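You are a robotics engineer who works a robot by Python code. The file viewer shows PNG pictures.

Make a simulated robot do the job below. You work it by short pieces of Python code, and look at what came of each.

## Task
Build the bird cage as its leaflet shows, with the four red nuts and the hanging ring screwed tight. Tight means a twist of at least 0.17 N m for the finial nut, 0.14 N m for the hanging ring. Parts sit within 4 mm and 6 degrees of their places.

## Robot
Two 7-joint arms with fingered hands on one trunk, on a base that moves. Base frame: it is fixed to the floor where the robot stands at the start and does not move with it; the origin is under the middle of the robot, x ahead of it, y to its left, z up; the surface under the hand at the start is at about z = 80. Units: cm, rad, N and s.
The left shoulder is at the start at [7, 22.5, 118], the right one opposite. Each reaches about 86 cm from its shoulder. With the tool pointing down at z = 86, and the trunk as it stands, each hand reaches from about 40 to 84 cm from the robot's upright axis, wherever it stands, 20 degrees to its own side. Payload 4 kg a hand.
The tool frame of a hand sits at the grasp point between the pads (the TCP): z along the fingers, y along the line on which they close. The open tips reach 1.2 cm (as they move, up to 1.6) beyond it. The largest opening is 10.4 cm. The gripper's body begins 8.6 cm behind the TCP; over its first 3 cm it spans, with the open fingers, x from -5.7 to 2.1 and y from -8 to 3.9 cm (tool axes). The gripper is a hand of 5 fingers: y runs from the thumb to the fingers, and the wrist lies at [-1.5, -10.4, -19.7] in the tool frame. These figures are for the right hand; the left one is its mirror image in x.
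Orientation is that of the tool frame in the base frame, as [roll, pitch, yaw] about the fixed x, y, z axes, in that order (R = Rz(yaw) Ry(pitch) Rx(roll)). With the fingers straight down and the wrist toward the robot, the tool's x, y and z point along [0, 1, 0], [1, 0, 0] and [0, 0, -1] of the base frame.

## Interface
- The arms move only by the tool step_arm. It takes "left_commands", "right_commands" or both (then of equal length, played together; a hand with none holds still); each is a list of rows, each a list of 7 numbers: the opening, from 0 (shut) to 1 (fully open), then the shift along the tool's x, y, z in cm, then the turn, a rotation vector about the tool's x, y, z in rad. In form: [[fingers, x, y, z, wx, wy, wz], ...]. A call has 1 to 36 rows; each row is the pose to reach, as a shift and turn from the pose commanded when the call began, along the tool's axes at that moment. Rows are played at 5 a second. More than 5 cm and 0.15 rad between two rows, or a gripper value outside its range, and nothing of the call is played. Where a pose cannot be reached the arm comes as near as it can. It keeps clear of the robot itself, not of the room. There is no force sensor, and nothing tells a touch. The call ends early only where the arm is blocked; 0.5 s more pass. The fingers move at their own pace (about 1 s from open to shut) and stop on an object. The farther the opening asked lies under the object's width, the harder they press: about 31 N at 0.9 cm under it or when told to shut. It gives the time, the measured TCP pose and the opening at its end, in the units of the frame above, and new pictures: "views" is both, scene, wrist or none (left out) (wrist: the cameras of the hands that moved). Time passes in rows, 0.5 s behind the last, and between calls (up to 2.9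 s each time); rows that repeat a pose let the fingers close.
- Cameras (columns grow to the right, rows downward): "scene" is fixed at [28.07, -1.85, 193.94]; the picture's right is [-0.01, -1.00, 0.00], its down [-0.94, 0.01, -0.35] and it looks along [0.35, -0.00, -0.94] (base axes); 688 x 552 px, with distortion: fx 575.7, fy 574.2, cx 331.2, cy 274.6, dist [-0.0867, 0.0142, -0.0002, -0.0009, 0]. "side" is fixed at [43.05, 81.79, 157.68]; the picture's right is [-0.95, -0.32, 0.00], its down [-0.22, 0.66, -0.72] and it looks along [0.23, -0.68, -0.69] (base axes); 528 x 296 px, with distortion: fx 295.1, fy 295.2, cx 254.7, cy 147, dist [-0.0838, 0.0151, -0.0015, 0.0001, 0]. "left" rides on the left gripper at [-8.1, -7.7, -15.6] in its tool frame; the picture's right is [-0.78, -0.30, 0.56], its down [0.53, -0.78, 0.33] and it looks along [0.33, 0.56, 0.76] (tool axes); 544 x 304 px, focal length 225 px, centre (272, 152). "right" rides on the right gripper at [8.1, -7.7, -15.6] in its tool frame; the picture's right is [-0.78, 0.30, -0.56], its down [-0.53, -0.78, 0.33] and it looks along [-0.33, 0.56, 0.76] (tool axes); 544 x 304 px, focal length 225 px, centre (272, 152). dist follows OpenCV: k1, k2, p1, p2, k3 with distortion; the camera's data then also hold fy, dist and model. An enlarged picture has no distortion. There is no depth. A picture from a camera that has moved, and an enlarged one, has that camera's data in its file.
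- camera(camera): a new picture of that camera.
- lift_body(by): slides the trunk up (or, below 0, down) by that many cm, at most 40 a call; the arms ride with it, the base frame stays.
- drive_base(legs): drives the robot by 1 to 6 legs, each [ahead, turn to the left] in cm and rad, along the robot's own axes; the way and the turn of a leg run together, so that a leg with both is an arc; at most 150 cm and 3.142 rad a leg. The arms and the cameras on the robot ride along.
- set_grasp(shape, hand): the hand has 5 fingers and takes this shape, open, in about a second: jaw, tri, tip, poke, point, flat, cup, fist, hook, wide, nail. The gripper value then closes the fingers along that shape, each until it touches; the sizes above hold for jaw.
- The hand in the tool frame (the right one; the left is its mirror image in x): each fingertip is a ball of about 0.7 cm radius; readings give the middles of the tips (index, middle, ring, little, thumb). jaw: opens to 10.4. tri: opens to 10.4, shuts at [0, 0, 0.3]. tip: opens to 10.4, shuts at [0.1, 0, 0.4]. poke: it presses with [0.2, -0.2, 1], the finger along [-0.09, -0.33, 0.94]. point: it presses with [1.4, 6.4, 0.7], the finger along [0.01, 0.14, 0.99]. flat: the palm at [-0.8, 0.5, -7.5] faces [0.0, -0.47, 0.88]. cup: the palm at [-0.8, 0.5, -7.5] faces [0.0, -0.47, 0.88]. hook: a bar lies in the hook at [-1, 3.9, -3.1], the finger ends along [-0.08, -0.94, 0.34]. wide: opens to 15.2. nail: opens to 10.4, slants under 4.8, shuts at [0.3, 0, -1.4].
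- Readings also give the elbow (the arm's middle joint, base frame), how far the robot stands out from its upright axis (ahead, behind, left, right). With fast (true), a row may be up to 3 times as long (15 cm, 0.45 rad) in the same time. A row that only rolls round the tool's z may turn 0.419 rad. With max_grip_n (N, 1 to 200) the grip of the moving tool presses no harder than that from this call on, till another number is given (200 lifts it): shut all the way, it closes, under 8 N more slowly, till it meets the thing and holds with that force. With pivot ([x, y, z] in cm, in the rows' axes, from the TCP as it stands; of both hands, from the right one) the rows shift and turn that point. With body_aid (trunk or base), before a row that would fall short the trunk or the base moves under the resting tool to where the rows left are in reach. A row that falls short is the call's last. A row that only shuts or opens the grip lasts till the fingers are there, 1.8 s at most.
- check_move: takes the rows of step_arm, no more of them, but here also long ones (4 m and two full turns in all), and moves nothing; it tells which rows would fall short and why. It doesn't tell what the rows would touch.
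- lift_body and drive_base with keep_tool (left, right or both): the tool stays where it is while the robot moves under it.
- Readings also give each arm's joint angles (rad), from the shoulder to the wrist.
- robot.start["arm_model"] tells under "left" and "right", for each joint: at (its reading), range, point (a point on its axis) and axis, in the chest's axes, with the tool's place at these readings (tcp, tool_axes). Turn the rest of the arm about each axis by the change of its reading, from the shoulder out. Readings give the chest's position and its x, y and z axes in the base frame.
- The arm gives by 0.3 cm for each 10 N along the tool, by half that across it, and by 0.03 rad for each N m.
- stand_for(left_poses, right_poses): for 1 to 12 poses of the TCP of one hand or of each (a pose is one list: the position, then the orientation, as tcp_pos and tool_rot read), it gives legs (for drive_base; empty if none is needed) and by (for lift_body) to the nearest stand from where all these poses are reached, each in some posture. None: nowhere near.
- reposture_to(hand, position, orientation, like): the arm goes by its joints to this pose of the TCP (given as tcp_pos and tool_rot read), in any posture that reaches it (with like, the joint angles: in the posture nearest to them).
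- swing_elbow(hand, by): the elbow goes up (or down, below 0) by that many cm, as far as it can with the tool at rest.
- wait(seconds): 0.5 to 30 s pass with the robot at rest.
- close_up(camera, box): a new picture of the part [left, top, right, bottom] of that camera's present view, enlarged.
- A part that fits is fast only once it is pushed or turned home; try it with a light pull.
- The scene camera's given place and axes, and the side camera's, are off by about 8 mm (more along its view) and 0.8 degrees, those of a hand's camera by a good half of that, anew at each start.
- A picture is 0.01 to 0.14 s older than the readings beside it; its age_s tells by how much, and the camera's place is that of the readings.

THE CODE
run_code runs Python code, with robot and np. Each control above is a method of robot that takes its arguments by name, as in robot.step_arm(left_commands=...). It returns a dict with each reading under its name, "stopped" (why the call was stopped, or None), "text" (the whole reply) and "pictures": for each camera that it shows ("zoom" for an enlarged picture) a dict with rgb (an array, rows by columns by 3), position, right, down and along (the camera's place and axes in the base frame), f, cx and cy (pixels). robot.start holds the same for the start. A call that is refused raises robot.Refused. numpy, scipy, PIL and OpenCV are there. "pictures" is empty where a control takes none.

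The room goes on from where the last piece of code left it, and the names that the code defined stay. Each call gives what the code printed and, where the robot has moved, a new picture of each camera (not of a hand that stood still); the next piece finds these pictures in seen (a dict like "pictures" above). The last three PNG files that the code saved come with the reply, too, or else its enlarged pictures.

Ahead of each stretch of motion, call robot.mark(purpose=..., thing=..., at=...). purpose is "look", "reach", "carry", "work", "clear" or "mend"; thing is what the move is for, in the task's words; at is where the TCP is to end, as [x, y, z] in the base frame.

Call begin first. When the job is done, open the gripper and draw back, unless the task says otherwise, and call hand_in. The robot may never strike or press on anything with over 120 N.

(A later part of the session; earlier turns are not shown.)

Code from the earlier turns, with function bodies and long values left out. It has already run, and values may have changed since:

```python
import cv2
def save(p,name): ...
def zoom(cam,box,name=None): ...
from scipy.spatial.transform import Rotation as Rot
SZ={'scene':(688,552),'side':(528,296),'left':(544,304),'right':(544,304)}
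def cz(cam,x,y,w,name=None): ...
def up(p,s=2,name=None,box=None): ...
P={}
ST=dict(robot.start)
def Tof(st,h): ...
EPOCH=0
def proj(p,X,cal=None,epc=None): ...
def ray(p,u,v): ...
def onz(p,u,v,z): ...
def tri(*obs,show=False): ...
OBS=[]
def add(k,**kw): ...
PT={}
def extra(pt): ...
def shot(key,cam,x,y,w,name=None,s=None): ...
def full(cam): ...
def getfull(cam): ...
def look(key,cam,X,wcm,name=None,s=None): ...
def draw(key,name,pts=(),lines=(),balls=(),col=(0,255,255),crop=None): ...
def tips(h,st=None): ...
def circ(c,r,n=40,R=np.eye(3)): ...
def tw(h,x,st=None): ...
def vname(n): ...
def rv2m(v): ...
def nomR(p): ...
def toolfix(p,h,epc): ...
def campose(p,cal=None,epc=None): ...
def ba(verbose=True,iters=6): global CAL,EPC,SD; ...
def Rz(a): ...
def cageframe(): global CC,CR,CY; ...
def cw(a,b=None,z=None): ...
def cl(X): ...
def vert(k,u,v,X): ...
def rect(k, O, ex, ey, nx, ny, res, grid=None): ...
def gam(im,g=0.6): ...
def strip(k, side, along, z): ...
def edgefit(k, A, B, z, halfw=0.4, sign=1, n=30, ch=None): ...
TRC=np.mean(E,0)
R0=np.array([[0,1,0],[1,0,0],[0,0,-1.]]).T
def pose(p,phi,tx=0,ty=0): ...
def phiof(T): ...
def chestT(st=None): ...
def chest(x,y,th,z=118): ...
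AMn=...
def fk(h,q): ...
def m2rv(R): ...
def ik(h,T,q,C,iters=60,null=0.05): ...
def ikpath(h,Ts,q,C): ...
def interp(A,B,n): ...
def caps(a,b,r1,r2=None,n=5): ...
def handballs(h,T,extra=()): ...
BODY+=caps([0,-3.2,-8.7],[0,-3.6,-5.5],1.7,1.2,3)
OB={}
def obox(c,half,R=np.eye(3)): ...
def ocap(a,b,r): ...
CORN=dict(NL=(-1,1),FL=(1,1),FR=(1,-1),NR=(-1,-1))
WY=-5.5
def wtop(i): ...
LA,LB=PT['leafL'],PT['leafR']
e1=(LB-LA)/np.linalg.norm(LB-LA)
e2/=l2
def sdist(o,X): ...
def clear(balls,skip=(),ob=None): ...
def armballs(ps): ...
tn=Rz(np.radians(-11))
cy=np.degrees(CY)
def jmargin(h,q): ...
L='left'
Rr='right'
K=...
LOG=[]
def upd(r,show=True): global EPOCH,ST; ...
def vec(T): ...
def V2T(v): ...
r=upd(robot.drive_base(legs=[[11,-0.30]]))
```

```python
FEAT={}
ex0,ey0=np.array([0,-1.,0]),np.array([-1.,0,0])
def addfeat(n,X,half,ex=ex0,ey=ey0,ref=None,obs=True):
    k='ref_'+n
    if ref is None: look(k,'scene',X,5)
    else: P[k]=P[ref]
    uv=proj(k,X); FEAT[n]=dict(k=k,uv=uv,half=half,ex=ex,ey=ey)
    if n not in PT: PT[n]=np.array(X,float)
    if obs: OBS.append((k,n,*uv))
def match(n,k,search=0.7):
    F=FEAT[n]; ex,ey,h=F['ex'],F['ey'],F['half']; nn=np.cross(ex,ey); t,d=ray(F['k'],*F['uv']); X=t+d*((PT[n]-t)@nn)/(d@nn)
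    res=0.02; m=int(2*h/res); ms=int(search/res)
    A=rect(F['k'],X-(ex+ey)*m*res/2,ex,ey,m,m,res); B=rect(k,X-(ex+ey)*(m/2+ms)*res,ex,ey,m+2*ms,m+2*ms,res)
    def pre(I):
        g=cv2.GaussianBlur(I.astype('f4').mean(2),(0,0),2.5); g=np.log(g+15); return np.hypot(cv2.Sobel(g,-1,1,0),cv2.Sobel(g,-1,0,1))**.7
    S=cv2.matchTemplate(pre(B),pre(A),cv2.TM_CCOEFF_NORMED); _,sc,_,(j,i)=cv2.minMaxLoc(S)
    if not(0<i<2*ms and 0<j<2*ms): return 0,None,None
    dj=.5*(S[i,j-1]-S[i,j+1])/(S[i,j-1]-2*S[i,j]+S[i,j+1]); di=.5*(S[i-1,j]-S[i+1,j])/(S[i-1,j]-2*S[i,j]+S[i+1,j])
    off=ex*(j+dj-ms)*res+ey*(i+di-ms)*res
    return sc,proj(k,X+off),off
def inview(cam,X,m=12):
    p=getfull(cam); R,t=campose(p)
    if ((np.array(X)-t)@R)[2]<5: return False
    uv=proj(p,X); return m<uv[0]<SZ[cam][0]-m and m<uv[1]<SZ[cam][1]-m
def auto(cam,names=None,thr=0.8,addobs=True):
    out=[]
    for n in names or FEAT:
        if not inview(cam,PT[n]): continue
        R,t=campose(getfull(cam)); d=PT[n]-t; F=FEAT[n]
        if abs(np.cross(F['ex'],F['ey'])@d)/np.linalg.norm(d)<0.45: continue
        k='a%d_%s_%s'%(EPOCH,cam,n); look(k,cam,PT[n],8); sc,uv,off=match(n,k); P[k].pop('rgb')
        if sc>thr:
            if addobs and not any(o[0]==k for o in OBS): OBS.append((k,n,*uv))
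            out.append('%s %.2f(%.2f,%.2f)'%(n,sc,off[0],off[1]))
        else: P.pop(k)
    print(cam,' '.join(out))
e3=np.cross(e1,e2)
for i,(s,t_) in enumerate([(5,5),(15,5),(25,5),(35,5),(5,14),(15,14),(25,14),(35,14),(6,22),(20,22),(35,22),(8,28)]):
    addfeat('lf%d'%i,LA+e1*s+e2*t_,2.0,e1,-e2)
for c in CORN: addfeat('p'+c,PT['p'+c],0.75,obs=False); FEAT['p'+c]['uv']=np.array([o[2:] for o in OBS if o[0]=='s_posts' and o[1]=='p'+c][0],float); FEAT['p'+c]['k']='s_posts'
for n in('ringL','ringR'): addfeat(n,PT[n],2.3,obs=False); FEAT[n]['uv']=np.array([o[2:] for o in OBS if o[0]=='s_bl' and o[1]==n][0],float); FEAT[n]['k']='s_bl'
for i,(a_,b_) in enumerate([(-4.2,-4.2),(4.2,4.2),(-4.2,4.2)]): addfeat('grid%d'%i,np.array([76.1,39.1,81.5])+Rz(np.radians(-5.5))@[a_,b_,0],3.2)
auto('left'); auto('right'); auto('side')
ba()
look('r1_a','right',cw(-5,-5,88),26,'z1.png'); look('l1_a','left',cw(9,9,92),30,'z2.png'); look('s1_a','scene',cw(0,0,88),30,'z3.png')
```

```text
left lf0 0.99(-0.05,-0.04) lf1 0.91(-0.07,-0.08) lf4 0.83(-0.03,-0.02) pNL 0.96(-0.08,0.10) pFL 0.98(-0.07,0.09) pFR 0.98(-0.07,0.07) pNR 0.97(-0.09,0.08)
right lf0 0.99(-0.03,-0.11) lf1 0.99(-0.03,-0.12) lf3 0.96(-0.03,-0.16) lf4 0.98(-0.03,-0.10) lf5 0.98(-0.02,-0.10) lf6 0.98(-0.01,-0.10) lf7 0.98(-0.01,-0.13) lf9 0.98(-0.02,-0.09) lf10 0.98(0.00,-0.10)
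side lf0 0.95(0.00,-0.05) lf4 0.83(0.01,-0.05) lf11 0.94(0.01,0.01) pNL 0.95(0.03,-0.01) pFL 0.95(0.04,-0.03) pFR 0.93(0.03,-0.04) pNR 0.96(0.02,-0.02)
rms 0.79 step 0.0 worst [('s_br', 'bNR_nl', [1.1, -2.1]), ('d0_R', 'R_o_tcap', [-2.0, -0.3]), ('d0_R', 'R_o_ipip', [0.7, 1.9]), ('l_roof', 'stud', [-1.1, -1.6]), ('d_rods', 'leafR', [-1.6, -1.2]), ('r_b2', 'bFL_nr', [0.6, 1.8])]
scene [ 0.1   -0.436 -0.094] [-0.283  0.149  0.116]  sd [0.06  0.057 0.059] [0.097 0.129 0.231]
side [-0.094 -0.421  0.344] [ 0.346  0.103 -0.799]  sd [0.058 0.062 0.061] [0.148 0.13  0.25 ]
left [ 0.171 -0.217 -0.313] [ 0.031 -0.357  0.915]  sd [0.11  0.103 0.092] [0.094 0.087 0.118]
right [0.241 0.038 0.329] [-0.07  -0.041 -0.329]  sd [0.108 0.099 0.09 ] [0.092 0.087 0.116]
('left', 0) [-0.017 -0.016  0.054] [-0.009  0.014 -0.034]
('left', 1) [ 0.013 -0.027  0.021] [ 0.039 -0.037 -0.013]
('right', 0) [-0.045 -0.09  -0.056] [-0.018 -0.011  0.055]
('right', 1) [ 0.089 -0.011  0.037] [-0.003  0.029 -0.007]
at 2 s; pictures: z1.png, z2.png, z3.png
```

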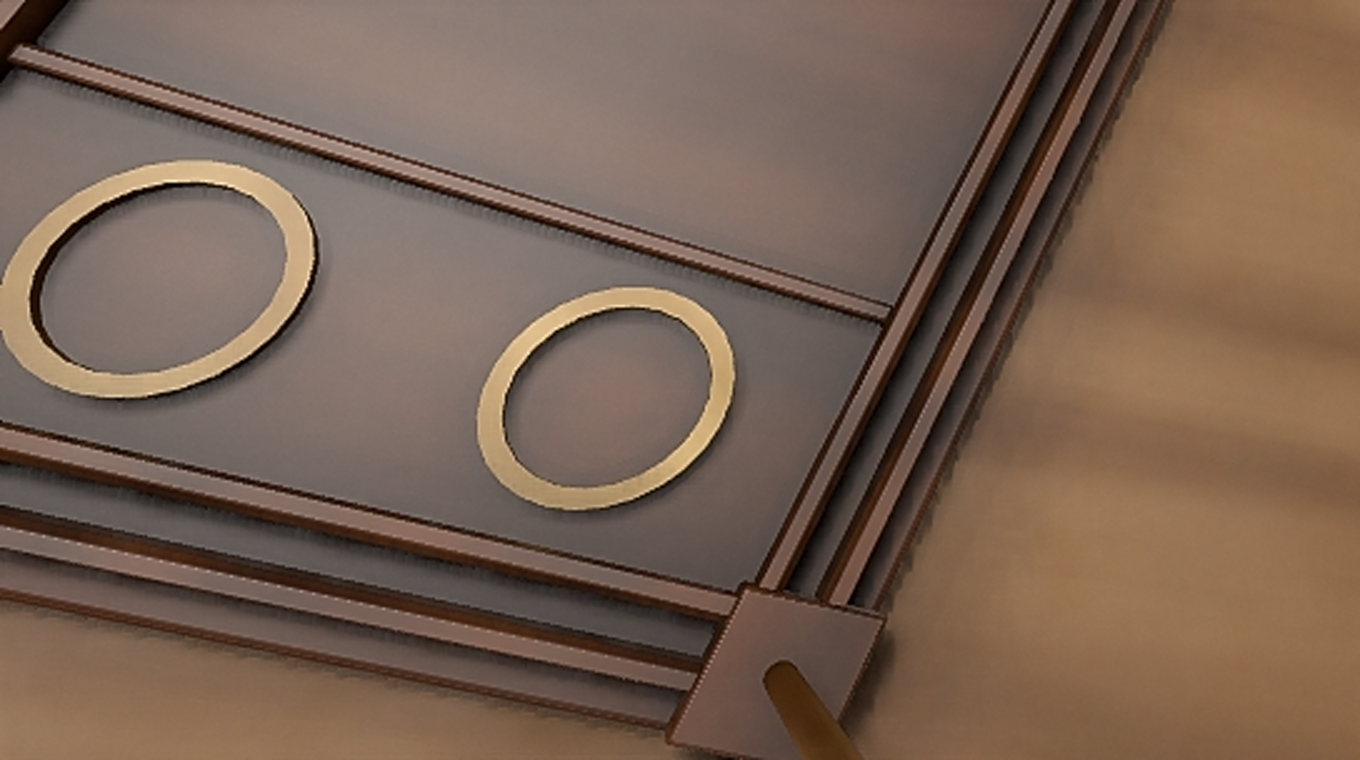

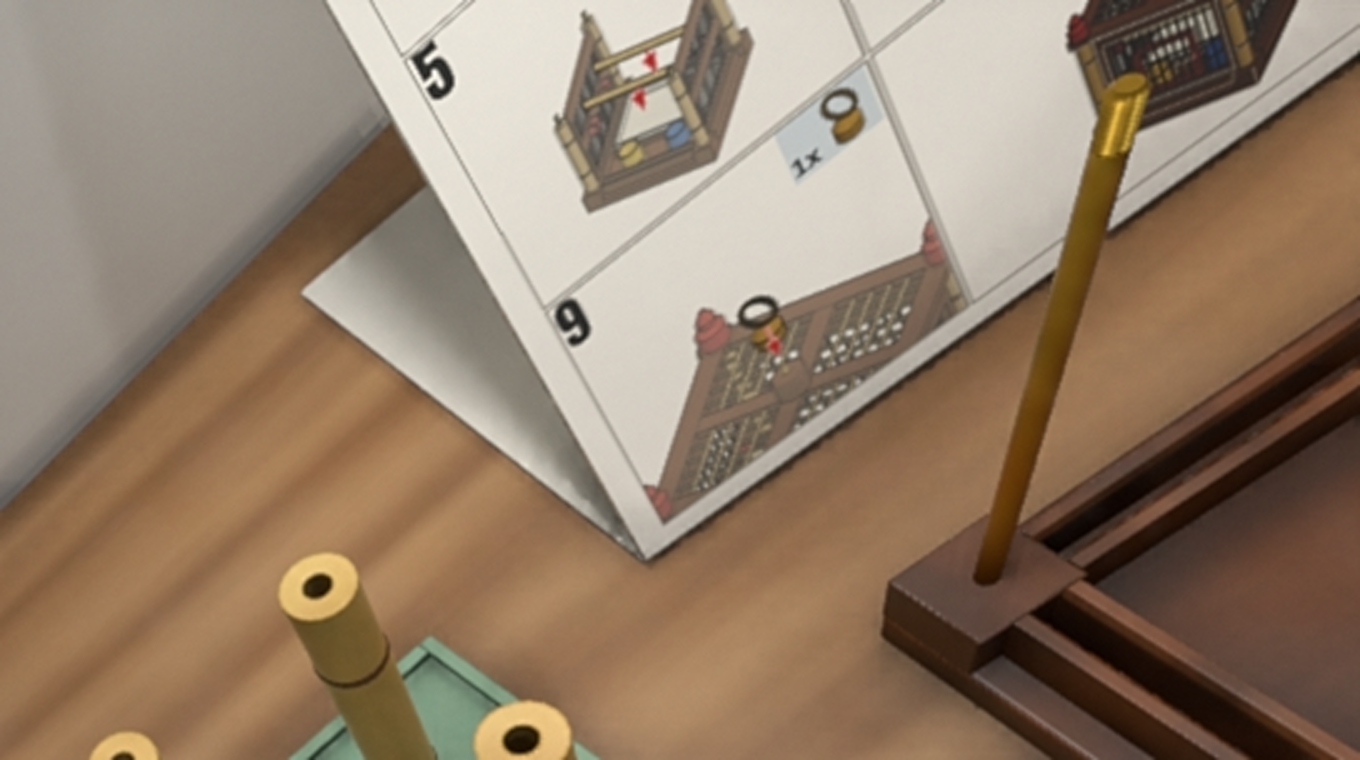

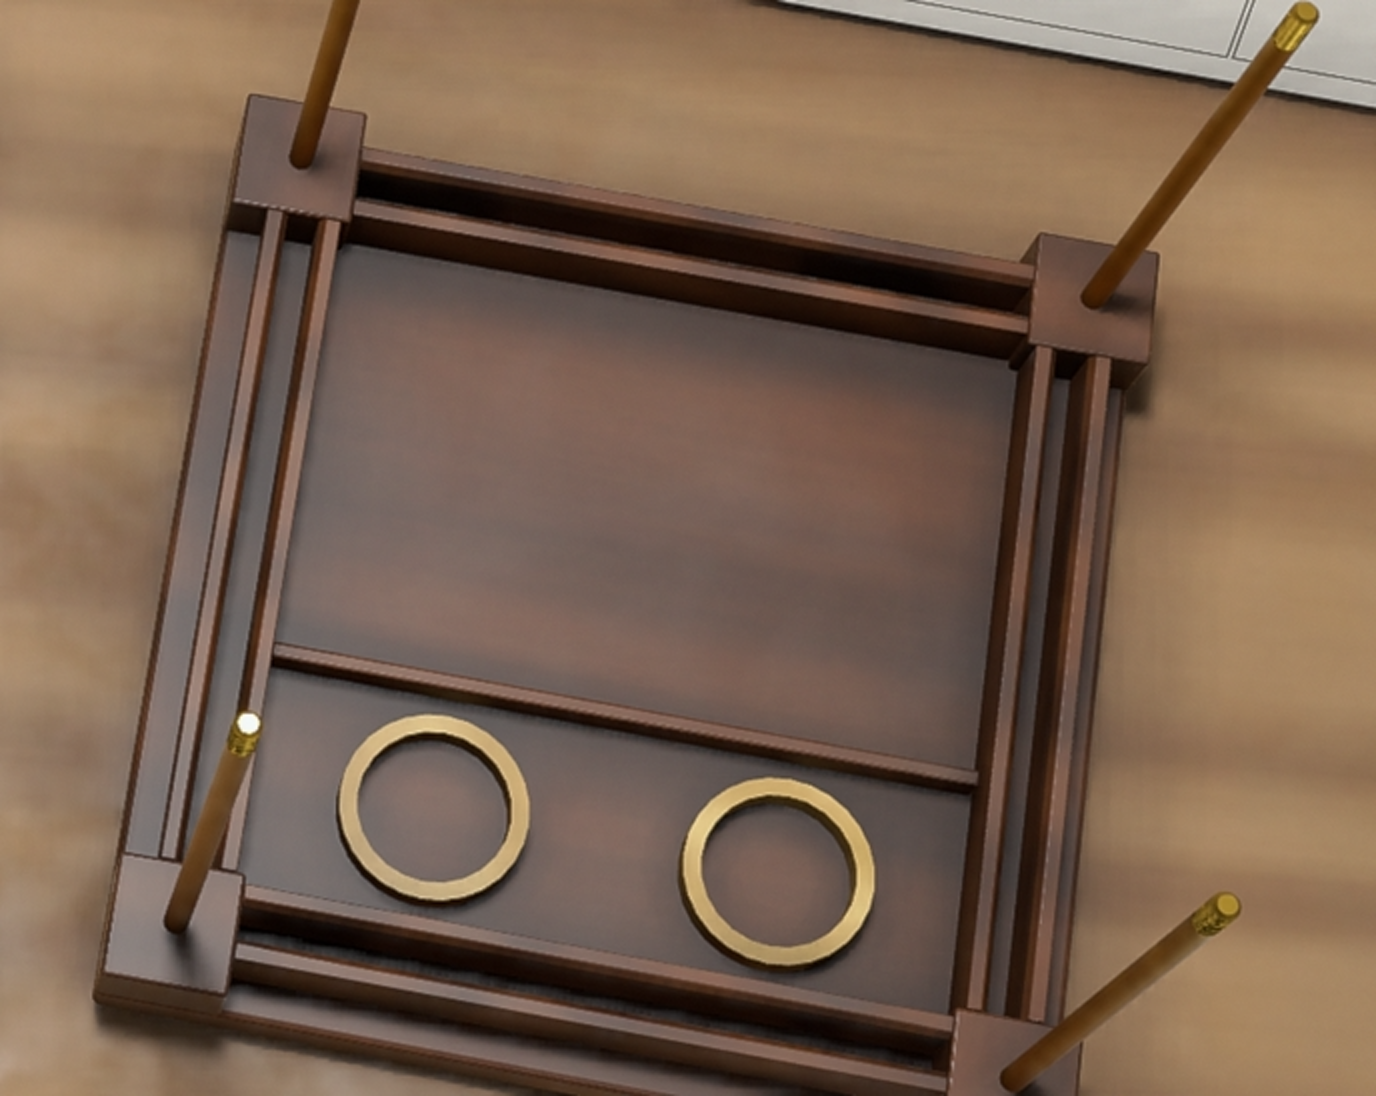

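```python
add('r1_a',ringL=(157,277),ringR=(605,398),bNR_fl=(746,582),bNR_fr=(886,616),bNR_nl=(667,740))
add('l1_a',rFL=(1129,84),bFL_fl=(889,581),bFL_nl=(973,648),bFL_nr=(1086,574),leafL=(646,555),mat=(430,636))
add('s1_a',rNR=(1226,906),rFR=(1304,13),bFR_fl=(1040,233),bFR_fr=(1159,252),bFR_nr=(1148,364),bFR_nl=(1027,343))
ba(); cageframe(); cy=np.degrees(CY)
CMD={h:Tof(ST,h) for h in(L,Rr)}
for h in CMD: v=vec(CMD[h]); v[3]=-17.22; v[4:]=0; CMD[h]=V2T(v)
GR={L:1.0,Rr:1.0}
def cur(h): return np.r_[vec(CMD[h]),GR[h]]
def W(p,phi,g,tx=0,ty=0): return np.array([*p,phi,tx,ty,g],float)
def plan(v0,wps,vl=4.0,va=7.5,blend=4.0,acc=2.5,n=None,vend=None):
    # corner-rounded path in (x,y,z,phi,tx,ty,g); vl cm and va deg per row at most
    pts=[np.array(v0,float)]+[np.array(w,float) for w in wps]
    def dist(a,b): d=b-a; return max(np.linalg.norm(d[:3])/vl,np.linalg.norm(d[3:6])/va,abs(d[6])/0.25,1e-6)
    dense=[pts[0]]
    for i in range(1,len(pts)):
        a,b=pts[i-1],pts[i]
        if i<len(pts)-1:
            c=pts[i+1]; bl=blend[i-1] if np.ndim(blend) else blend
            f1=min(.5,bl/vl/dist(a,b)); f2=min(.5,bl/vl/dist(b,c)); p0=b+(a-b)*f1; p2=b+(c-b)*f2
            dense+=[(1-s)**2*p0+2*s*(1-s)*b+s*s*p2 for s in np.linspace(0,1,12)]
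        else: dense.append(b)
    dense=np.array(dense); S=np.r_[0,np.cumsum([dist(a,b) for a,b in zip(dense[:-1],dense[1:])])]; tot=S[-1]
    N=1
    while True:
        k=np.arange(N)+.5; sp=np.minimum(1,np.minimum((k+.3)/acc,(N-k+.15)/(acc*1.3)))
        if (n and N>=n) or (not n and sp.sum()>=tot): break
        N+=1
    s=np.cumsum(sp)/sp.sum()*tot
    return np.array([np.interp(s,S,dense[:,j]) for j in range(7)]).T
def rows(h,path):
    T0=CMD[h]; out=[]
    for v in path:
        D=np.linalg.inv(T0)@V2T(v); out.append([float(np.clip(v[6],0,1)),*map(float,D[:3,3]),*map(float,Rot.from_matrix(D[:3,:3]).as_rotvec())])
    return out
def err(h):
    a=Tof(ST,h); return np.r_[a[:3,3]-CMD[h][:3,3],np.degrees(m2rv(a[:3,:3]@CMD[h][:3,:3].T))]
def status(h):
    print(h,'t=%.1f'%ST['time_s'],'tcp',vec(Tof(ST,h)).round(2),'err',err(h).round(2),'open',ST[h+'_opening'],'elbow',ST[h+'_elbow'],'q',ST[h+'_joint angles'],'chest z',ST['chest position'][2])
def run(pl=None,pr=None,quiet=False,**kw):
    ps={h:np.array(p) for h,p in((L,pl),(Rr,pr)) if p is not None}; N=max(len(p) for p in ps.values())
    for h in ps: ps[h]=np.vstack([ps[h]]+[ps[h][-1:]]*(N-len(ps[h])))
    for i in range(0,N,36):
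        r=upd(robot.step_arm(**{h+'_commands':rows(h,p[i:i+36]) for h,p in ps.items()},**kw))
        for h,p in ps.items(): v=p[i:i+36][-1]; CMD[h]=V2T(v); GR[h]=v[6]
        if r.get('stopped'): print(r['text']); break
    if not quiet:
        for h in ps: status(h)
    return r
def chk(h,path):
    path=np.array(path)
    if len(path)>36: path=path[np.round(np.linspace(0,len(path)-1,36)).astype(int)]
    return robot.check_move(**{h+'_commands':rows(h,path)})['text']
def fingerballs(g):
    w=g*5.2+.7; B=[]
    for x,dz in((.6,0),(-1.1,0),(-2.8,-.3),(-4.3,-1.5)): B+=caps([x,w,.4+dz],[x,3+.25*w,-3.8+dz/2],.75,1.0,4)+caps([x,3+.25*w,-3.8+dz/2],[x,2.2,-8],1.0,1.1,3)
    return B+caps([0,-w,.3],[0,-2.5-.4*w,-5],.75,1.1,4)
def pathclear(h,path,skip=(),held=(),arm=True):
    q=np.array(ST[h+'_joint angles']); C=chestT(); b1=(99,);b2=(99,);b3=(99,)
    for i,v in enumerate(path):
        T=V2T(v); c=clear(handballs(h,T,fingerballs(v[6])),skip)
        if c[0]<b1[0]: b1=(*c,i)
        if held:
            c=clear([(T[:3,:3]@x+T[:3,3],r) for x,r in held],skip)
            if c[0]<b3[0]: b3=(*c,i)
        if arm:
            q,e,ps=ik(h,T,q,C,25); c=clear(armballs(ps),skip)
            if c[0]<b2[0]: b2=(*c,i)
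    print('rows',len(path),'hand',b1,'arm',b2,'held',b3)
# tray, measured again
zt=tri(('s_tray',645,99),('l_tray',752,240),('r_tray',622,19))[2]
c4=[onz('s_tray',u,v,zt) for u,v in[(643,90),(1146,172),(1004,972),(474,882)]]
E=[edgefit('s_tray',c4[i]+(c4[(i+1)%4]-c4[i])*.1,c4[(i+1)%4]-(c4[(i+1)%4]-c4[i])*.1,zt,0.25,-1)[0] for i in range(4)]; TRC=np.mean(E,0); print(TRC)
gp=TRC+tn@[2.0,4.98,0]; gp[2]=82.55
pL=plan(cur(L),[W([gp[0]-1.5,gp[1],108],-85,.4),W([gp[0]-.5,gp[1],96],-101,.2),W(gp+[0,0,2.5],-101,.2)])
pathclear(L,pL,skip=['table']); print(chk(L,pL))
def camview(T,h,X):
    m=np.array([-1,1,1]) if h=='left' else 1; x=(np.array(X)-T[:3,3])@T[:3,:3]*m-[8.1,-7.7,-15.6]
    Y=x@np.array([[-0.78,0.30,-0.56],[-0.53,-0.78,0.33],[-0.33,0.56,0.76]]).T; return (225*Y[...,:2]/Y[...,2:]+[272,152]).round(0)
box=[cw(a*10,b*10,z) for a,b in CORN.values() for z in(82,104)]
for p,phi,tx,ty in[([58,-56,104],0,0,45),([58,-56,104],10,0,35),([56,-56,102],15,-10,45),([56,-56,102],15,10,45)]:
    T=pose(p,phi,tx,ty); print(p,phi,tx,ty,'cam',(T@[8.1,-7.7,-15.6,1])[:3],camview(T,Rr,box).min(0),camview(T,Rr,box).max(0)); print(chk(Rr,plan(cur(Rr),[W(p,phi,1,tx,ty)])))
```

```text
rms 1.09 step 0.0 worst [('l1_a', 'bFL_nl', [5.4, -4.9]), ('l1_a', 'leafL', [0.8, 3.6]), ('s1_a', 'bFR_nl', [2.5, -0.2]), ('r0_i', 'R_o_idip', [2.2, -0.1]), ('s_bf', 'bFL_nl', [-2.0, -1.0]), ('d_rods', 'leafR', [-1.4, -1.7])]
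scene [ 0.054 -0.477 -0.096] [-0.219  0.108  0.15 ]  sd [0.055 0.054 0.058] [0.092 0.126 0.225]
side [-0.117 -0.397  0.317] [ 0.351  0.083 -0.768]  sd [0.055 0.059 0.059] [0.147 0.128 0.245]
left [ 0.1   -0.137 -0.316] [ 0.012 -0.356  0.927]  sd [0.103 0.095 0.091] [0.093 0.086 0.116]
right [ 0.225 -0.022  0.323] [-0.067 -0.019 -0.316]  sd [0.103 0.096 0.087] [0.091 0.087 0.115]
('left', 0) [ 0.032 -0.065  0.04 ] [-0.016  0.007 -0.025]
('left', 1) [-0.021  0.052  0.04 ] [ 0.055 -0.033 -0.026]
('right', 0) [-0.035 -0.113 -0.056] [-0.023 -0.01   0.043]
('right', 1) [0.103 0.021 0.043] [-0.009  0.031  0.008]
cage [ 60.501 -22.789   0.   ] -11.44535050281939 18.898692178076598 18.901197226051654 ztip 100.61942726431197 zblock 83.51457798251867
[57.883  1.694 82.791]
rows 18 hand (1.9, 'w1', 28, 16) arm (4.3, 'w1', 0, 17) held (99,)
every row is in reach
left fingertips at the last pose, as now bent (base frame): [[59.1, 0.6, 84.8], [60.8, 0.1, 84.7], [62.4, -0.3, 85.1], [63.9, -0.3, 87.0], [61.9, 11.9, 84.9]]
[58, -56, 104] 0 0 45 cam [ 50.3   -61.303 120.758] [-66.  75.] [207. 272.]
right hand would fall short: row 7, 8, 9 (row 7: joint 7 at its end (1 is at the shoulder); short by 1.8 cm and 0.07 rad; another posture of the arm reaches the last pose; with body_aid the robot looks for a place from which the rows are in reach)
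right fingertips at the last pose, as now bent (base frame): [[63.8, -55.4, 104.2], [63.9, -56.6, 103.0], [63.9, -58.1, 102.0], [63.7, -60.5, 102.3], [52.1, -55.9, 103.9]]
[58, -56, 104] 10 0 35 cam [ 50.819 -59.615 121.425] [-74.  16.] [202. 229.]
right hand would fall short: row 6, 7, 8, 9 (row 6: joint 7 at its end (1 is at the shoulder); short by 1.9 cm and 0.07 rad; another posture of the arm reaches the last pose; with body_aid the robot looks for a place from which the rows are in reach)
right fingertips at the last pose, as now bent (base frame): [[63.6, -54.4, 104.1], [64.0, -55.7, 103.1], [64.2, -57.3, 102.4], [64.4, -59.6, 103.1], [52.2, -57.0, 103.9]]
[56, -56, 102] 15 -10 45 cam [ 47.143 -62.711 117.645] [-12.  57.] [220. 249.]
right hand would fall short: row 6, 7, 8, 9, 10 (row 6: joint 7 at its end (1 is at the shoulder); short by 0.7 cm and 0.035 rad; another posture of the arm reaches the last pose; with body_aid the robot looks for a place from which the rows are in reach)
right fingertips at the last pose, as now bent (base frame): [[61.6, -54.7, 103.0], [62.0, -55.7, 101.7], [62.3, -57.2, 100.8], [62.4, -59.6, 101.0], [50.2, -56.7, 101.2]]
[56, -56, 102] 15 10 45 cam [ 52.866 -63.135 119.536] [45. -0.] [249. 190.]
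right hand would fall short: row 6, 7, 8, 9, 10 (row 6: joint 7 at its end (1 is at the shoulder); short by 1.5 cm and 0.07 rad; no clear posture reaches the last pose from here; it does with the base 10.0 cm ahead and 0.0 to the left; it does with the tool turned by [-0.14, -0.192, -0.105] rad about the base axes; with body_aid the robot looks for a place from which the rows are in reach)
right fingertips at the last pose, as now bent (base frame): [[61.1, -53.3, 101.5], [61.5, -54.4, 100.2], [62.0, -55.8, 99.3], [62.7, -58.1, 99.6], [50.5, -58.2, 102.6]]
at 2 s; pictures: scene, side
```

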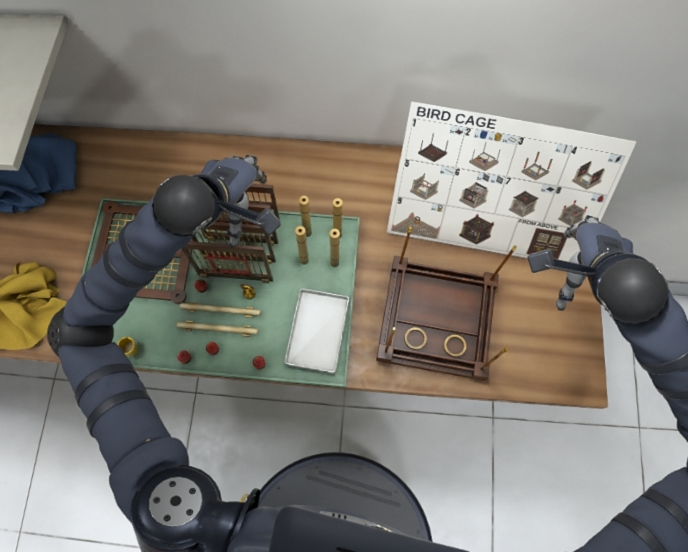

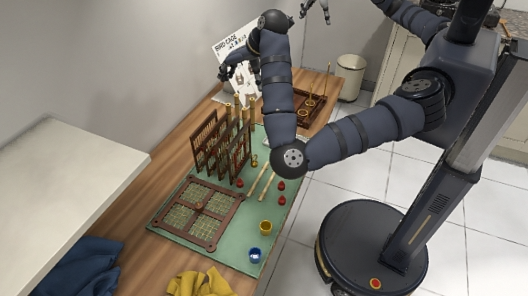

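```python
OBS[:]=[o for o in OBS if not(o[0]=='l1_a' and o[1] in('bFL_nl','leafL'))]; ba(False); cageframe()
rng=np.random.default_rng(0); C=chestT(); best=[]
box=[cw(a*10,b*10,z) for a,b in CORN.values() for z in(82,102)]
for i in range(6000):
    p=[rng.uniform(45,68),rng.uniform(-66,-52),rng.uniform(96,112)]; phi,tx,ty=rng.uniform(-40,40),rng.uniform(-30,30),rng.uniform(0,70)
    T=pose(p,phi,tx,ty); uv=camview(T,Rr,box)
    if uv[:,0].min()<10 or uv[:,1].min()<10 or uv[:,1].max()>294 or uv[:,0].max()>245: continue
    c=(T@[8.1,-7.7,-15.6,1])[:3]; d=c-cw(0,0,90)
    q,e,ps=ik(Rr,T,ST['right_joint angles'],C,40)
    if e<.05 and jmargin(Rr,q)[0]>.12: best.append((np.linalg.norm(d)+.5*np.degrees(np.arcsin(d[2]/np.linalg.norm(d))),np.r_[p,phi,tx,ty].round(0),c.round(0),q.round(2),ps[3].round(0)))
best.sort(key=lambda x:x[0])
for b in best[:8]: print(b)
for b in best[:3]: print(chk(Rr,plan(cur(Rr),[np.r_[b[1],1]])))
```

```text
cage [ 60.503 -22.788   0.   ] -11.44437672147707 18.8971078746692 18.901554216072675 ztip 100.62793573350893 zblock 83.53649169073026
(np.float64(68.93960036907062), array([ 48., -56., 102., -34.,  17.,  63.]), array([ 39., -64., 117.]), array([ 0.23,  1.04,  0.17,  1.42, -1.16,  1.32, -2.84]), array([  8., -54., 103.]))
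(np.float64(74.8090694031226), array([ 49., -55., 108., -34.,  23.,  52.]), array([ 43., -62., 125.]), array([ 0.81,  1.31, -0.52,  1.41, -1.04,  1.31, -2.76]), array([  9., -58., 113.]))
(np.float64(77.67852751355554), array([ 46., -58., 109., -37.,  22.,  47.]), array([ 40., -63., 127.]), array([ 0.84,  1.44, -0.58,  1.44, -1.02,  1.3 , -2.75]), array([  6., -58., 116.]))
(np.float64(77.85058273148553), array([ 56., -59., 110., -38.,  27.,  49.]), array([ 51., -65., 128.]), array([ 1.21,  1.  , -0.63,  0.97, -1.33,  1.56, -2.77]), array([ 20., -56., 113.]))
(np.float64(78.37714919363128), array([ 47., -54., 112., -27.,  12.,  57.]), array([ 38., -61., 128.]), array([ 0.69,  1.52, -0.51,  1.55, -0.77,  1.1 , -2.86]), array([  4., -57., 117.]))
(np.float64(80.55426006310778), array([ 48., -60., 111., -30.,  26.,  42.]), array([ 45., -65., 130.]), array([ 1.23,  1.14, -0.66,  1.06, -1.29,  1.73, -2.87]), array([ 16., -58., 115.]))
every row is in reach
right fingertips at the last pose, as now bent (base frame): [[53.7, -57.4, 101.7], [53.4, -58.0, 100.1], [52.9, -59.0, 98.8], [51.8, -61.2, 98.3], [42.5, -54.0, 102.7]]
every row is in reach
right fingertips at the last pose, as now bent (base frame): [[54.7, -56.0, 106.9], [54.2, -56.8, 105.5], [53.6, -58.0, 104.4], [52.7, -60.3, 104.3], [43.5, -53.4, 109.3]]
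every row is in reach
right fingertips at the last pose, as now bent (base frame): [[51.6, -59.5, 107.8], [51.0, -60.4, 106.5], [50.2, -61.6, 105.5], [49.2, -63.8, 105.6], [40.7, -55.9, 110.4]]
at 2 s; pictures: scene, side
```

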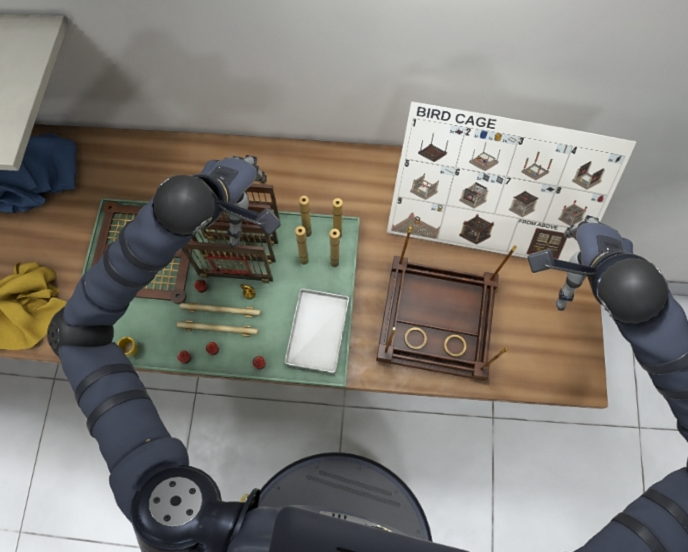

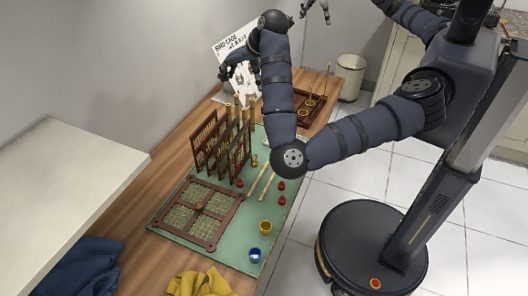

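```python
robot.mark(purpose='reach',thing='tray',at=list(map(float,gp)))
r=upd(robot.set_grasp(shape='tri',hand='left')); print(ST['left_fingertips'])
pL=plan(cur(L),[W([gp[0]-1.5,gp[1],108],-85,.4),W([gp[0]-.5,gp[1],96],-101,.2),W(gp+[0,0,2.5],-101,.2)])
pR=plan(cur(Rr),[W([48,-56,103],-34,1,17,62)],n=len(pL))
pathclear(Rr,pR)
run(pL,pR); print(ST['left_fingertips'])
```

```text
[[-0.82, 5.79, 0.26], [0.94, 5.89, 0.4], [2.51, -0.76, -5.24], [3.65, -0.89, -5.61], [0.14, -5.87, 0.21]]
rows 18 hand (13.6, 'rodFR', 32, 0) arm (27.1, 'rodNR', 3, 0) held (99,)
left t=7.0 tcp [  60.9     6.12   85.21 -101.06   -0.21   -0.06] err [ 0.1  -0.08  0.16 -0.19  0.1  -0.06] open 2.07 elbow [42.82, 37.27, 99.24] q [0.478, 0.862, -0.503, 1.831, 1.497, -1.395, -0.909] chest z 117.79
right t=7.0 tcp [ 47.85 -56.14 103.01 -34.19  17.17  61.71] err [-0.15 -0.14  0.01 -0.2   0.23 -0.05] open 10.34 elbow [5.05, -57.21, 111.74] q [0.323, 1.379, -0.288, 1.442, -0.74, 1.038, -3.004] chest z 117.79
[[-0.94, 1.74, 0.4], [0.92, 1.82, 0.45], [2.42, -0.67, -5.5], [3.69, -0.84, -6.23], [0.0, -1.91, 0.3]]
at 7 s; pictures: scene, right, left, side
```

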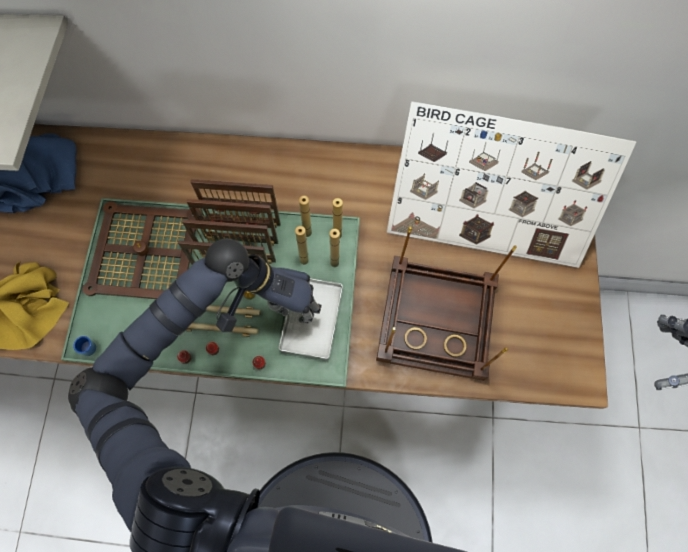

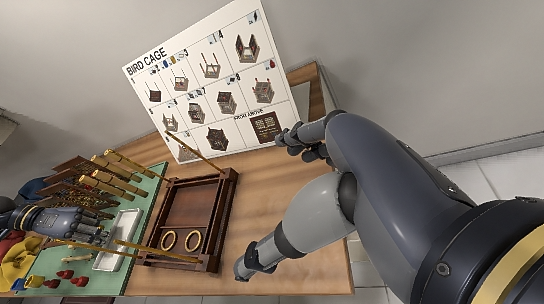

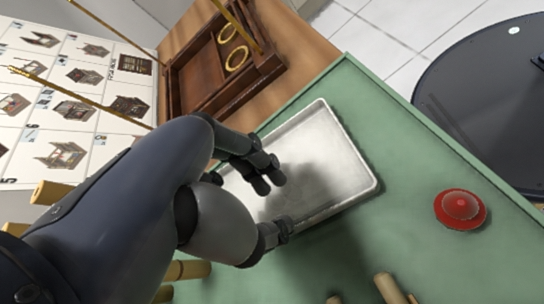

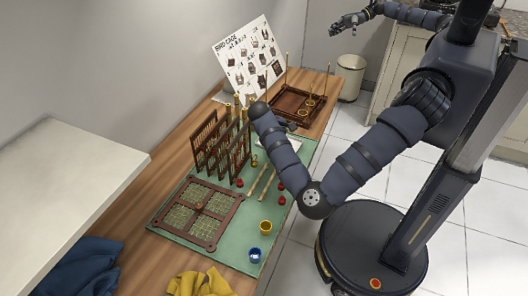

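```python
auto('left'); auto('right'); ba()
look('s2_t','scene',TRC+[1,0,0],26,'z1.png'); look('l2_t','left',TRC+[1,2,0],34,'z2.png'); look('d2_t','side',TRC+[2,2,0],34,'z3.png')
```

```text
left lf2 0.94(0.06,0.26) lf4 0.97(-0.02,0.36) lf5 0.95(-0.03,0.42) lf6 0.97(-0.04,0.49) lf7 0.96(-0.05,0.57) lf10 0.96(-0.07,0.52)
right lf1 0.97(0.01,-0.26) lf3 0.95(-0.02,-0.41) lf4 0.97(0.02,-0.18) lf5 0.96(0.01,-0.23) lf6 0.98(0.01,-0.27) lf7 0.98(0.01,-0.31) lf8 0.98(0.10,0.00) lf9 0.98(0.03,-0.20) lf10 0.97(0.02,-0.28) lf11 0.95(0.05,-0.14)
rms 0.88 step 0.0 worst [('d0_R', 'R_o_tcap', [-2.3, -0.2]), ('s1_a', 'bFR_nl', [2.3, -0.1]), ('l0_t', 'L_o_tcap', [0.6, 2.2]), ('s_br', 'bNR_nl', [0.3, -2.2]), ('s_bf', 'bFL_nr', [-2.0, -1.0]), ('s1_a', 'rFR', [1.4, -1.7])]
scene [ 0.106 -0.456 -0.105] [-0.225  0.023 -0.205]  sd [0.05  0.049 0.051] [0.087 0.105 0.16 ]
side [-0.109 -0.441  0.34 ] [ 0.173  0.199 -1.182]  sd [0.05  0.055 0.053] [0.113 0.109 0.174]
left [ 0.169 -0.208 -0.36 ] [-0.089 -0.422  1.015]  sd [0.087 0.079 0.077] [0.072 0.061 0.078]
right [0.253 0.029 0.385] [ 0.046 -0.084 -0.228]  sd [0.088 0.079 0.076] [0.072 0.058 0.08 ]
('left', 3) [-0.086  0.031  0.029] [-0.01  -0.015  0.016]
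('right', 3) [ 0.062  0.076 -0.023] [-0.016  0.026 -0.027]
at 7 s; pictures: z1.png, z2.png, z3.png
```

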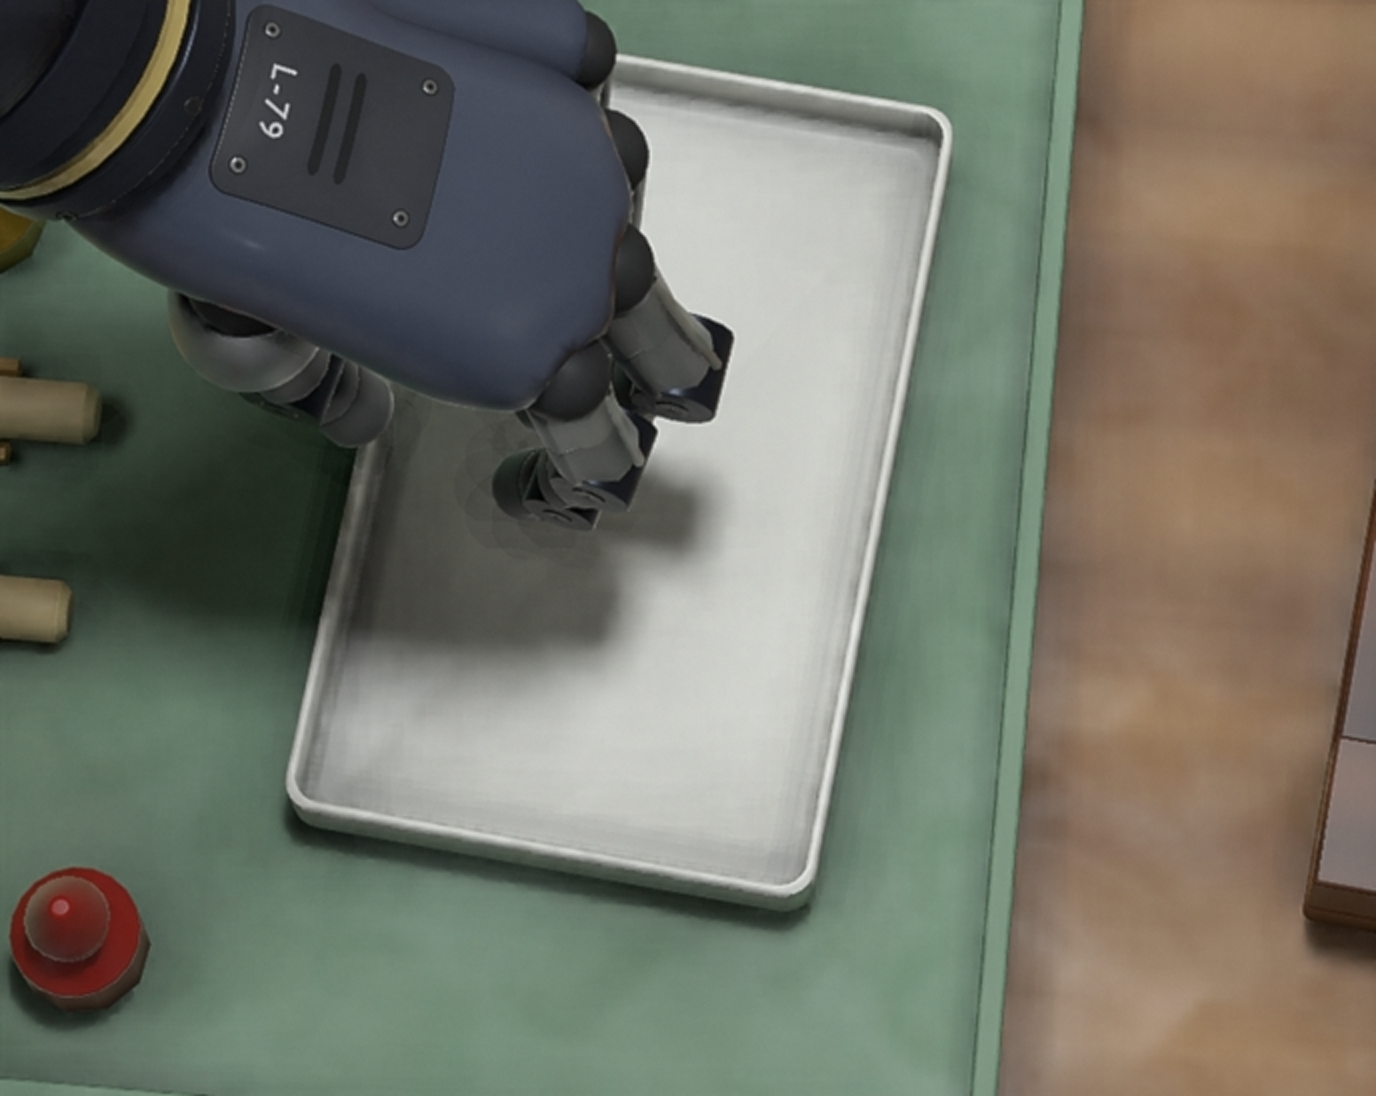

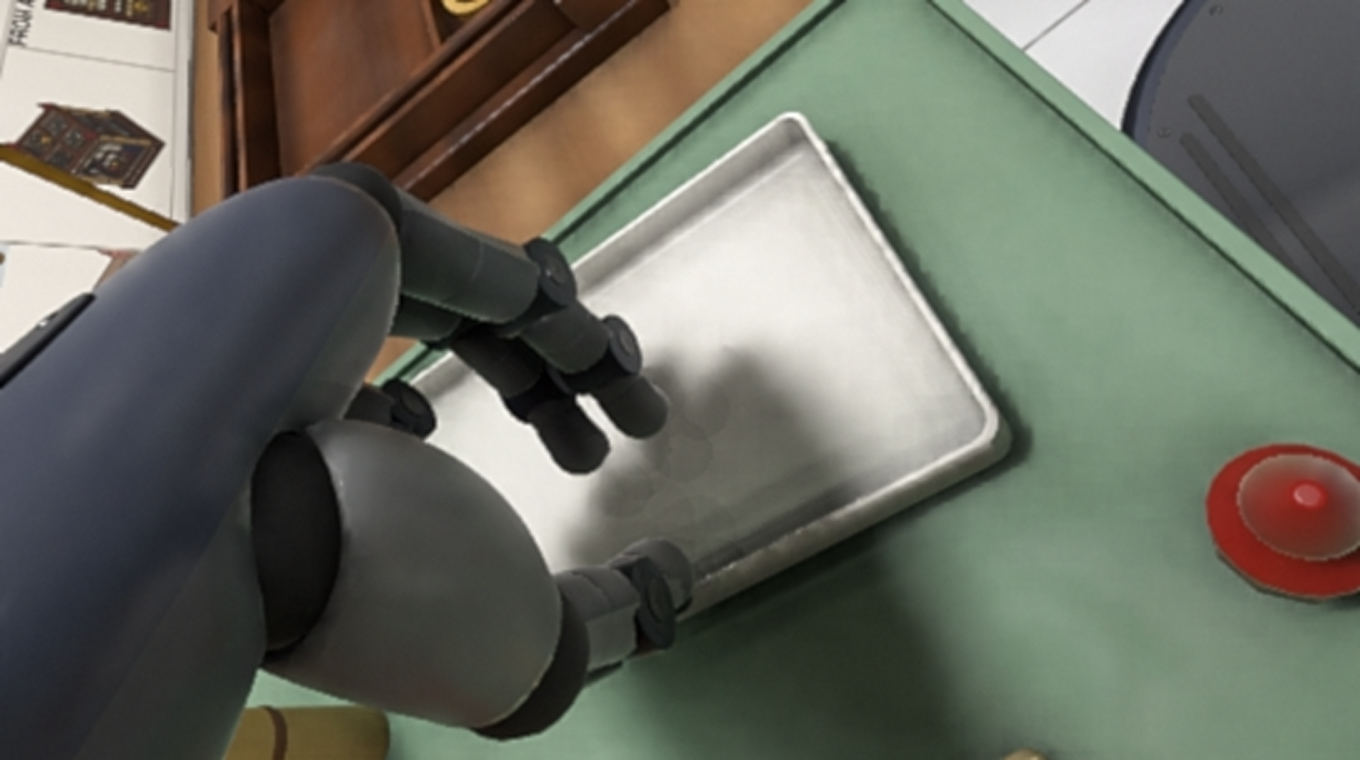

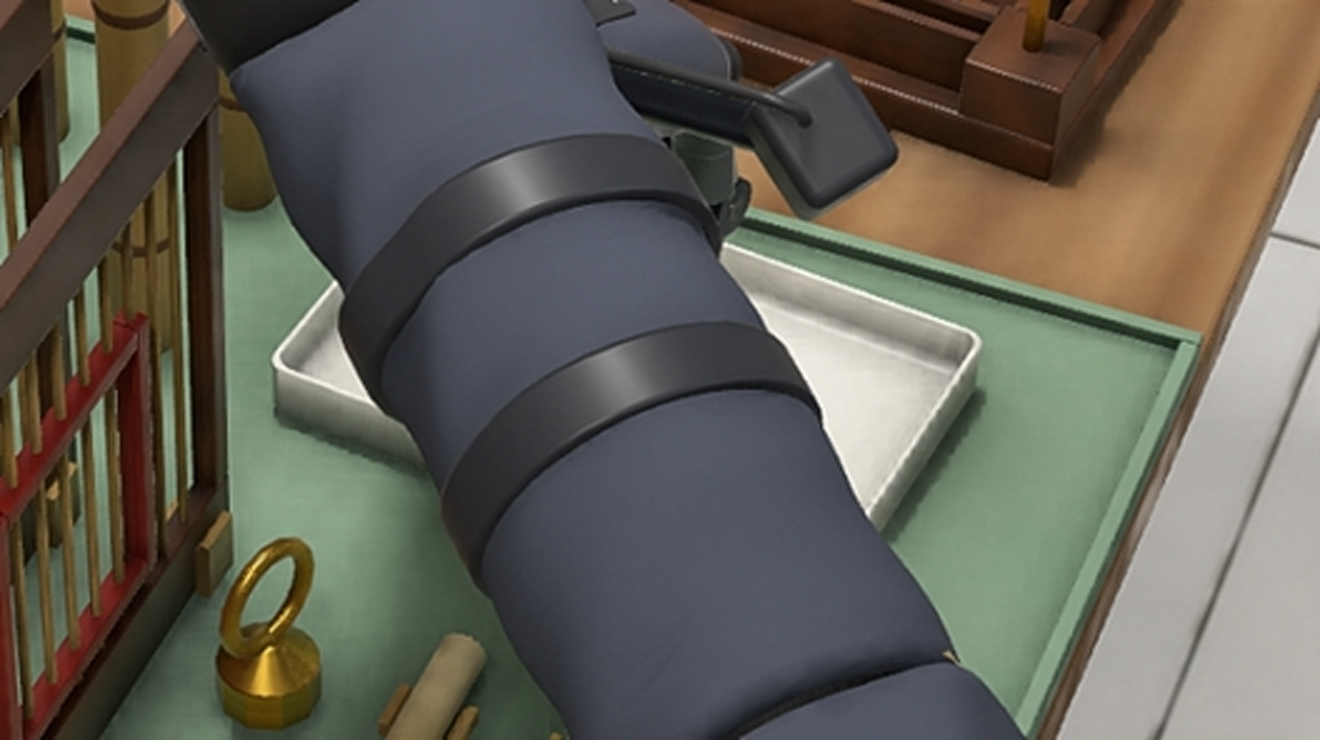

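```python
add('s2_t',L_sfi=(400,218),L_sfl=(430,87),L_sri=(238,164),L_srl=(272,29),nD=(60,906))
add('l2_t',nD=(1307,495))
ba(); cageframe(); cy=np.degrees(CY)
zt=tri(('s_tray',645,99),('l_tray',752,240),('r_tray',622,19))[2]; print('rim z',zt, tri(('s2_t',289,797),('l2_t',998,425),show=1))
ZM=vert('s_posts',923,882,PT['pNR'])[0]; print('mat',ZM,'floor',vert('r_b2',337,593,PT['bFL_nl'])[0],vert('s_bf',347,662,PT['bFL_nl'])[0])
def ef(k,a,b,z,sign=-1,hw=.25,**kw): return edgefit(k,onz(k,*a,z),onz(k,*b,z),z,hw,sign,**kw)
Ee=[ef('s2_t',(640,58),(910,104),zt),ef('s2_t',(948,170),(820,850),zt),ef('s2_t',(770,895),(320,813),zt),ef('s2_t',(289,765),(311,665),zt)]
for M,d,n in Ee: print(M,np.degrees(np.arctan2(d[1],d[0])),n)
TY=np.degrees(np.arctan2(-Ee[1][1][1],-Ee[1][1][0])); tn=Rz(np.radians(TY)); e=[tn.T@x[0] for x in Ee]
TRC=tn@[(e[0][0]+e[2][0])/2,(e[1][1]+e[3][1])/2,zt]; print(TRC,TY,e[0][0]-e[2][0],e[3][1]-e[1][1])
def refreshOB():
    for c in CORN: OB['rod'+c]=ocap([*PT['r'+c][:2],83],PT['r'+c]-[0,0,.3],.3)
    for c in CORN:
        if 'post'+c in OB: OB['post'+c]=ocap([*PT['p'+c][:2],81],PT['p'+c]-[0,0,.5],.95)
    for i in range(1,5):
        if 'w%d'%i in OB: OB['w%d'%i]=obox(wtop(i)-[0,0,8.4],[.35,7.95,8.4],Rz(np.radians(WY)))
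refreshOB()
for tx in(-4,-7):
    for off in(0,.3,.6):
        print(tx,off,clear(handballs(L,pose(TRC+tn@[off,4.95,-.2],TY-90,tx)),skip=['table']),clear(handballs(L,pose(cw(-1.9,off,83.3),cy,tx)),skip=['table']))
print(pose([0,0,0],0,-7)@[1.5,-10.4,-19.7,1])
```

```text
rms 0.97 step 0.0 worst [('l0_t', 'L_o_tcap', [2.1, 3.5]), ('d0_R', 'R_o_tcap', [-3.5, -0.2]), ('r0_t', 'R_o_tcap', [1.8, -2.3]), ('s1_a', 'rNR', [1.9, -1.6]), ('l_roof', 'stud', [-1.7, -1.5]), ('s1_a', 'bFR_nl', [2.3, -0.1])]
scene [ 0.12  -0.44  -0.103] [-0.248  0.04  -0.121]  sd [0.047 0.047 0.051] [0.085 0.095 0.144]
side [-0.13  -0.459  0.349] [ 0.201  0.152 -1.136]  sd [0.049 0.052 0.052] [0.102 0.107 0.157]
left [ 0.155 -0.186 -0.354] [-0.089 -0.442  1.072]  sd [0.084 0.077 0.076] [0.067 0.054 0.073]
right [0.252 0.058 0.381] [ 0.009 -0.095 -0.202]  sd [0.086 0.076 0.076] [0.066 0.052 0.076]
('left', 3) [-0.141 -0.04   0.078] [-0.022 -0.     0.004]
('right', 3) [ 0.061  0.079 -0.02 ] [-0.018  0.031 -0.029]
cage [ 60.743 -22.934   0.   ] -11.447687739191908 18.993363261544186 18.99468185867363 ztip 100.48634310884997 zblock 83.3135580648272
  miss [0.038, 0.038]
rim z 82.59172937924468 [54.076  9.245 82.668]
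mat 80.8445450425476 floor 81.39547331904964 81.38292544180653
[68.437 -0.012 82.592] -100.85179495485805 30
[59.781 -2.09  82.592] 169.1424020958787 30
[53.037  4.385 82.592] 79.24990335145887 28
[55.715  9.062 82.592] -10.516652844019223 30
[60.871  2.887 82.592] -10.857597904121299 15.95215247757342 10.186402680016554
-4 0 (0.9, 'w1', 8) (0.1, 'rodNR', 0)
-4 0.3 (0.6, 'w1', 8) (0.3, 'rodNR', 0)
-4 0.6 (0.3, 'w1', 8) (0.5, 'rodNR', 0)
-7 0 (0.7, 'w1', 8) (0.9, 'rodNR', 0)
-7 0.3 (0.4, 'w1', 8) (1.0, 'rodNR', 0)
-7 0.6 (0.1, 'w1', 8) (1.1, 'rodNR', 0)
[-12.723   1.5    18.286   1.   ]
at 7 s; pictures: none, as the robot has not moved
```

```python
BODY0=BODY
def fingerballs(g,shape='tri'):
    w=g*5.2+.75; B=[]
    for x in((.9,-.9) if shape=='tri' else (0.1,)): B+=caps([x,w,.4],[x*1.2-.2,2.7+.3*w,-3.9],.75,1.0,4)+caps([x*1.2-.2,2.7+.3*w,-3.9],[x,2.2,-8],1.0,1.1,3)
    for x in((-2.6,-4.1) if shape=='tri' else (-1.1,-2.6,-4.1)): B+=caps([x,2,-7.5],[x,1.3,-4],1.0,1.0,3)+caps([x,1.3,-4],[x,-.8,-5.3],.9,.8,3)
    return B+caps([0,-w,.3],[0,-2.5-.4*w,-5],.75,1.1,4)
gp=TRC+tn@[0,4.98,0]; gp[2]=82.38
robot.mark(purpose='reach',thing='tray',at=list(map(float,gp)))
e=err(L)[:3]*.7
pL=plan(cur(L),[W(gp-e+[0,0,2.0],TY-90,.2,-6.5),W(gp-e,TY-90,.2,-6.5)],vl=1.6,va=4,blend=1.0)
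pathclear(L,pL,skip=['table'])
pL=np.vstack([pL,W(gp-e,TY-90,0,-6.5)])
run(pL,max_grip_n=22); print(ST['left_fingertips'])
look('l3_t','left',TRC+[0,2,0],30,'z1.png'); look('s3_t','scene',TRC,26,'z2.png',s=1.5)
```

```text
rows 6 hand (0.8, 'w1', 8, 4) arm (0.9, 'w1', 0, 5) held (99,)
left t=9.8 tcp [  61.81    7.88   82.38 -101.     -6.51    0.  ] err [ 0.07  0.05  0.11 -0.01  0.   -0.14] open 0.01 elbow [40.95, 38.51, 98.22] q [0.375, 0.871, -0.436, 1.721, 1.607, -1.323, -1.108] chest z 117.79
[[-0.78, 0.58, 0.35], [0.85, 0.59, 0.35], [2.53, -0.77, -5.66], [3.6, -0.8, -6.36], [-0.02, -0.65, 0.34]]
at 10 s; pictures: scene, left, side, z1.png, z2.png
```

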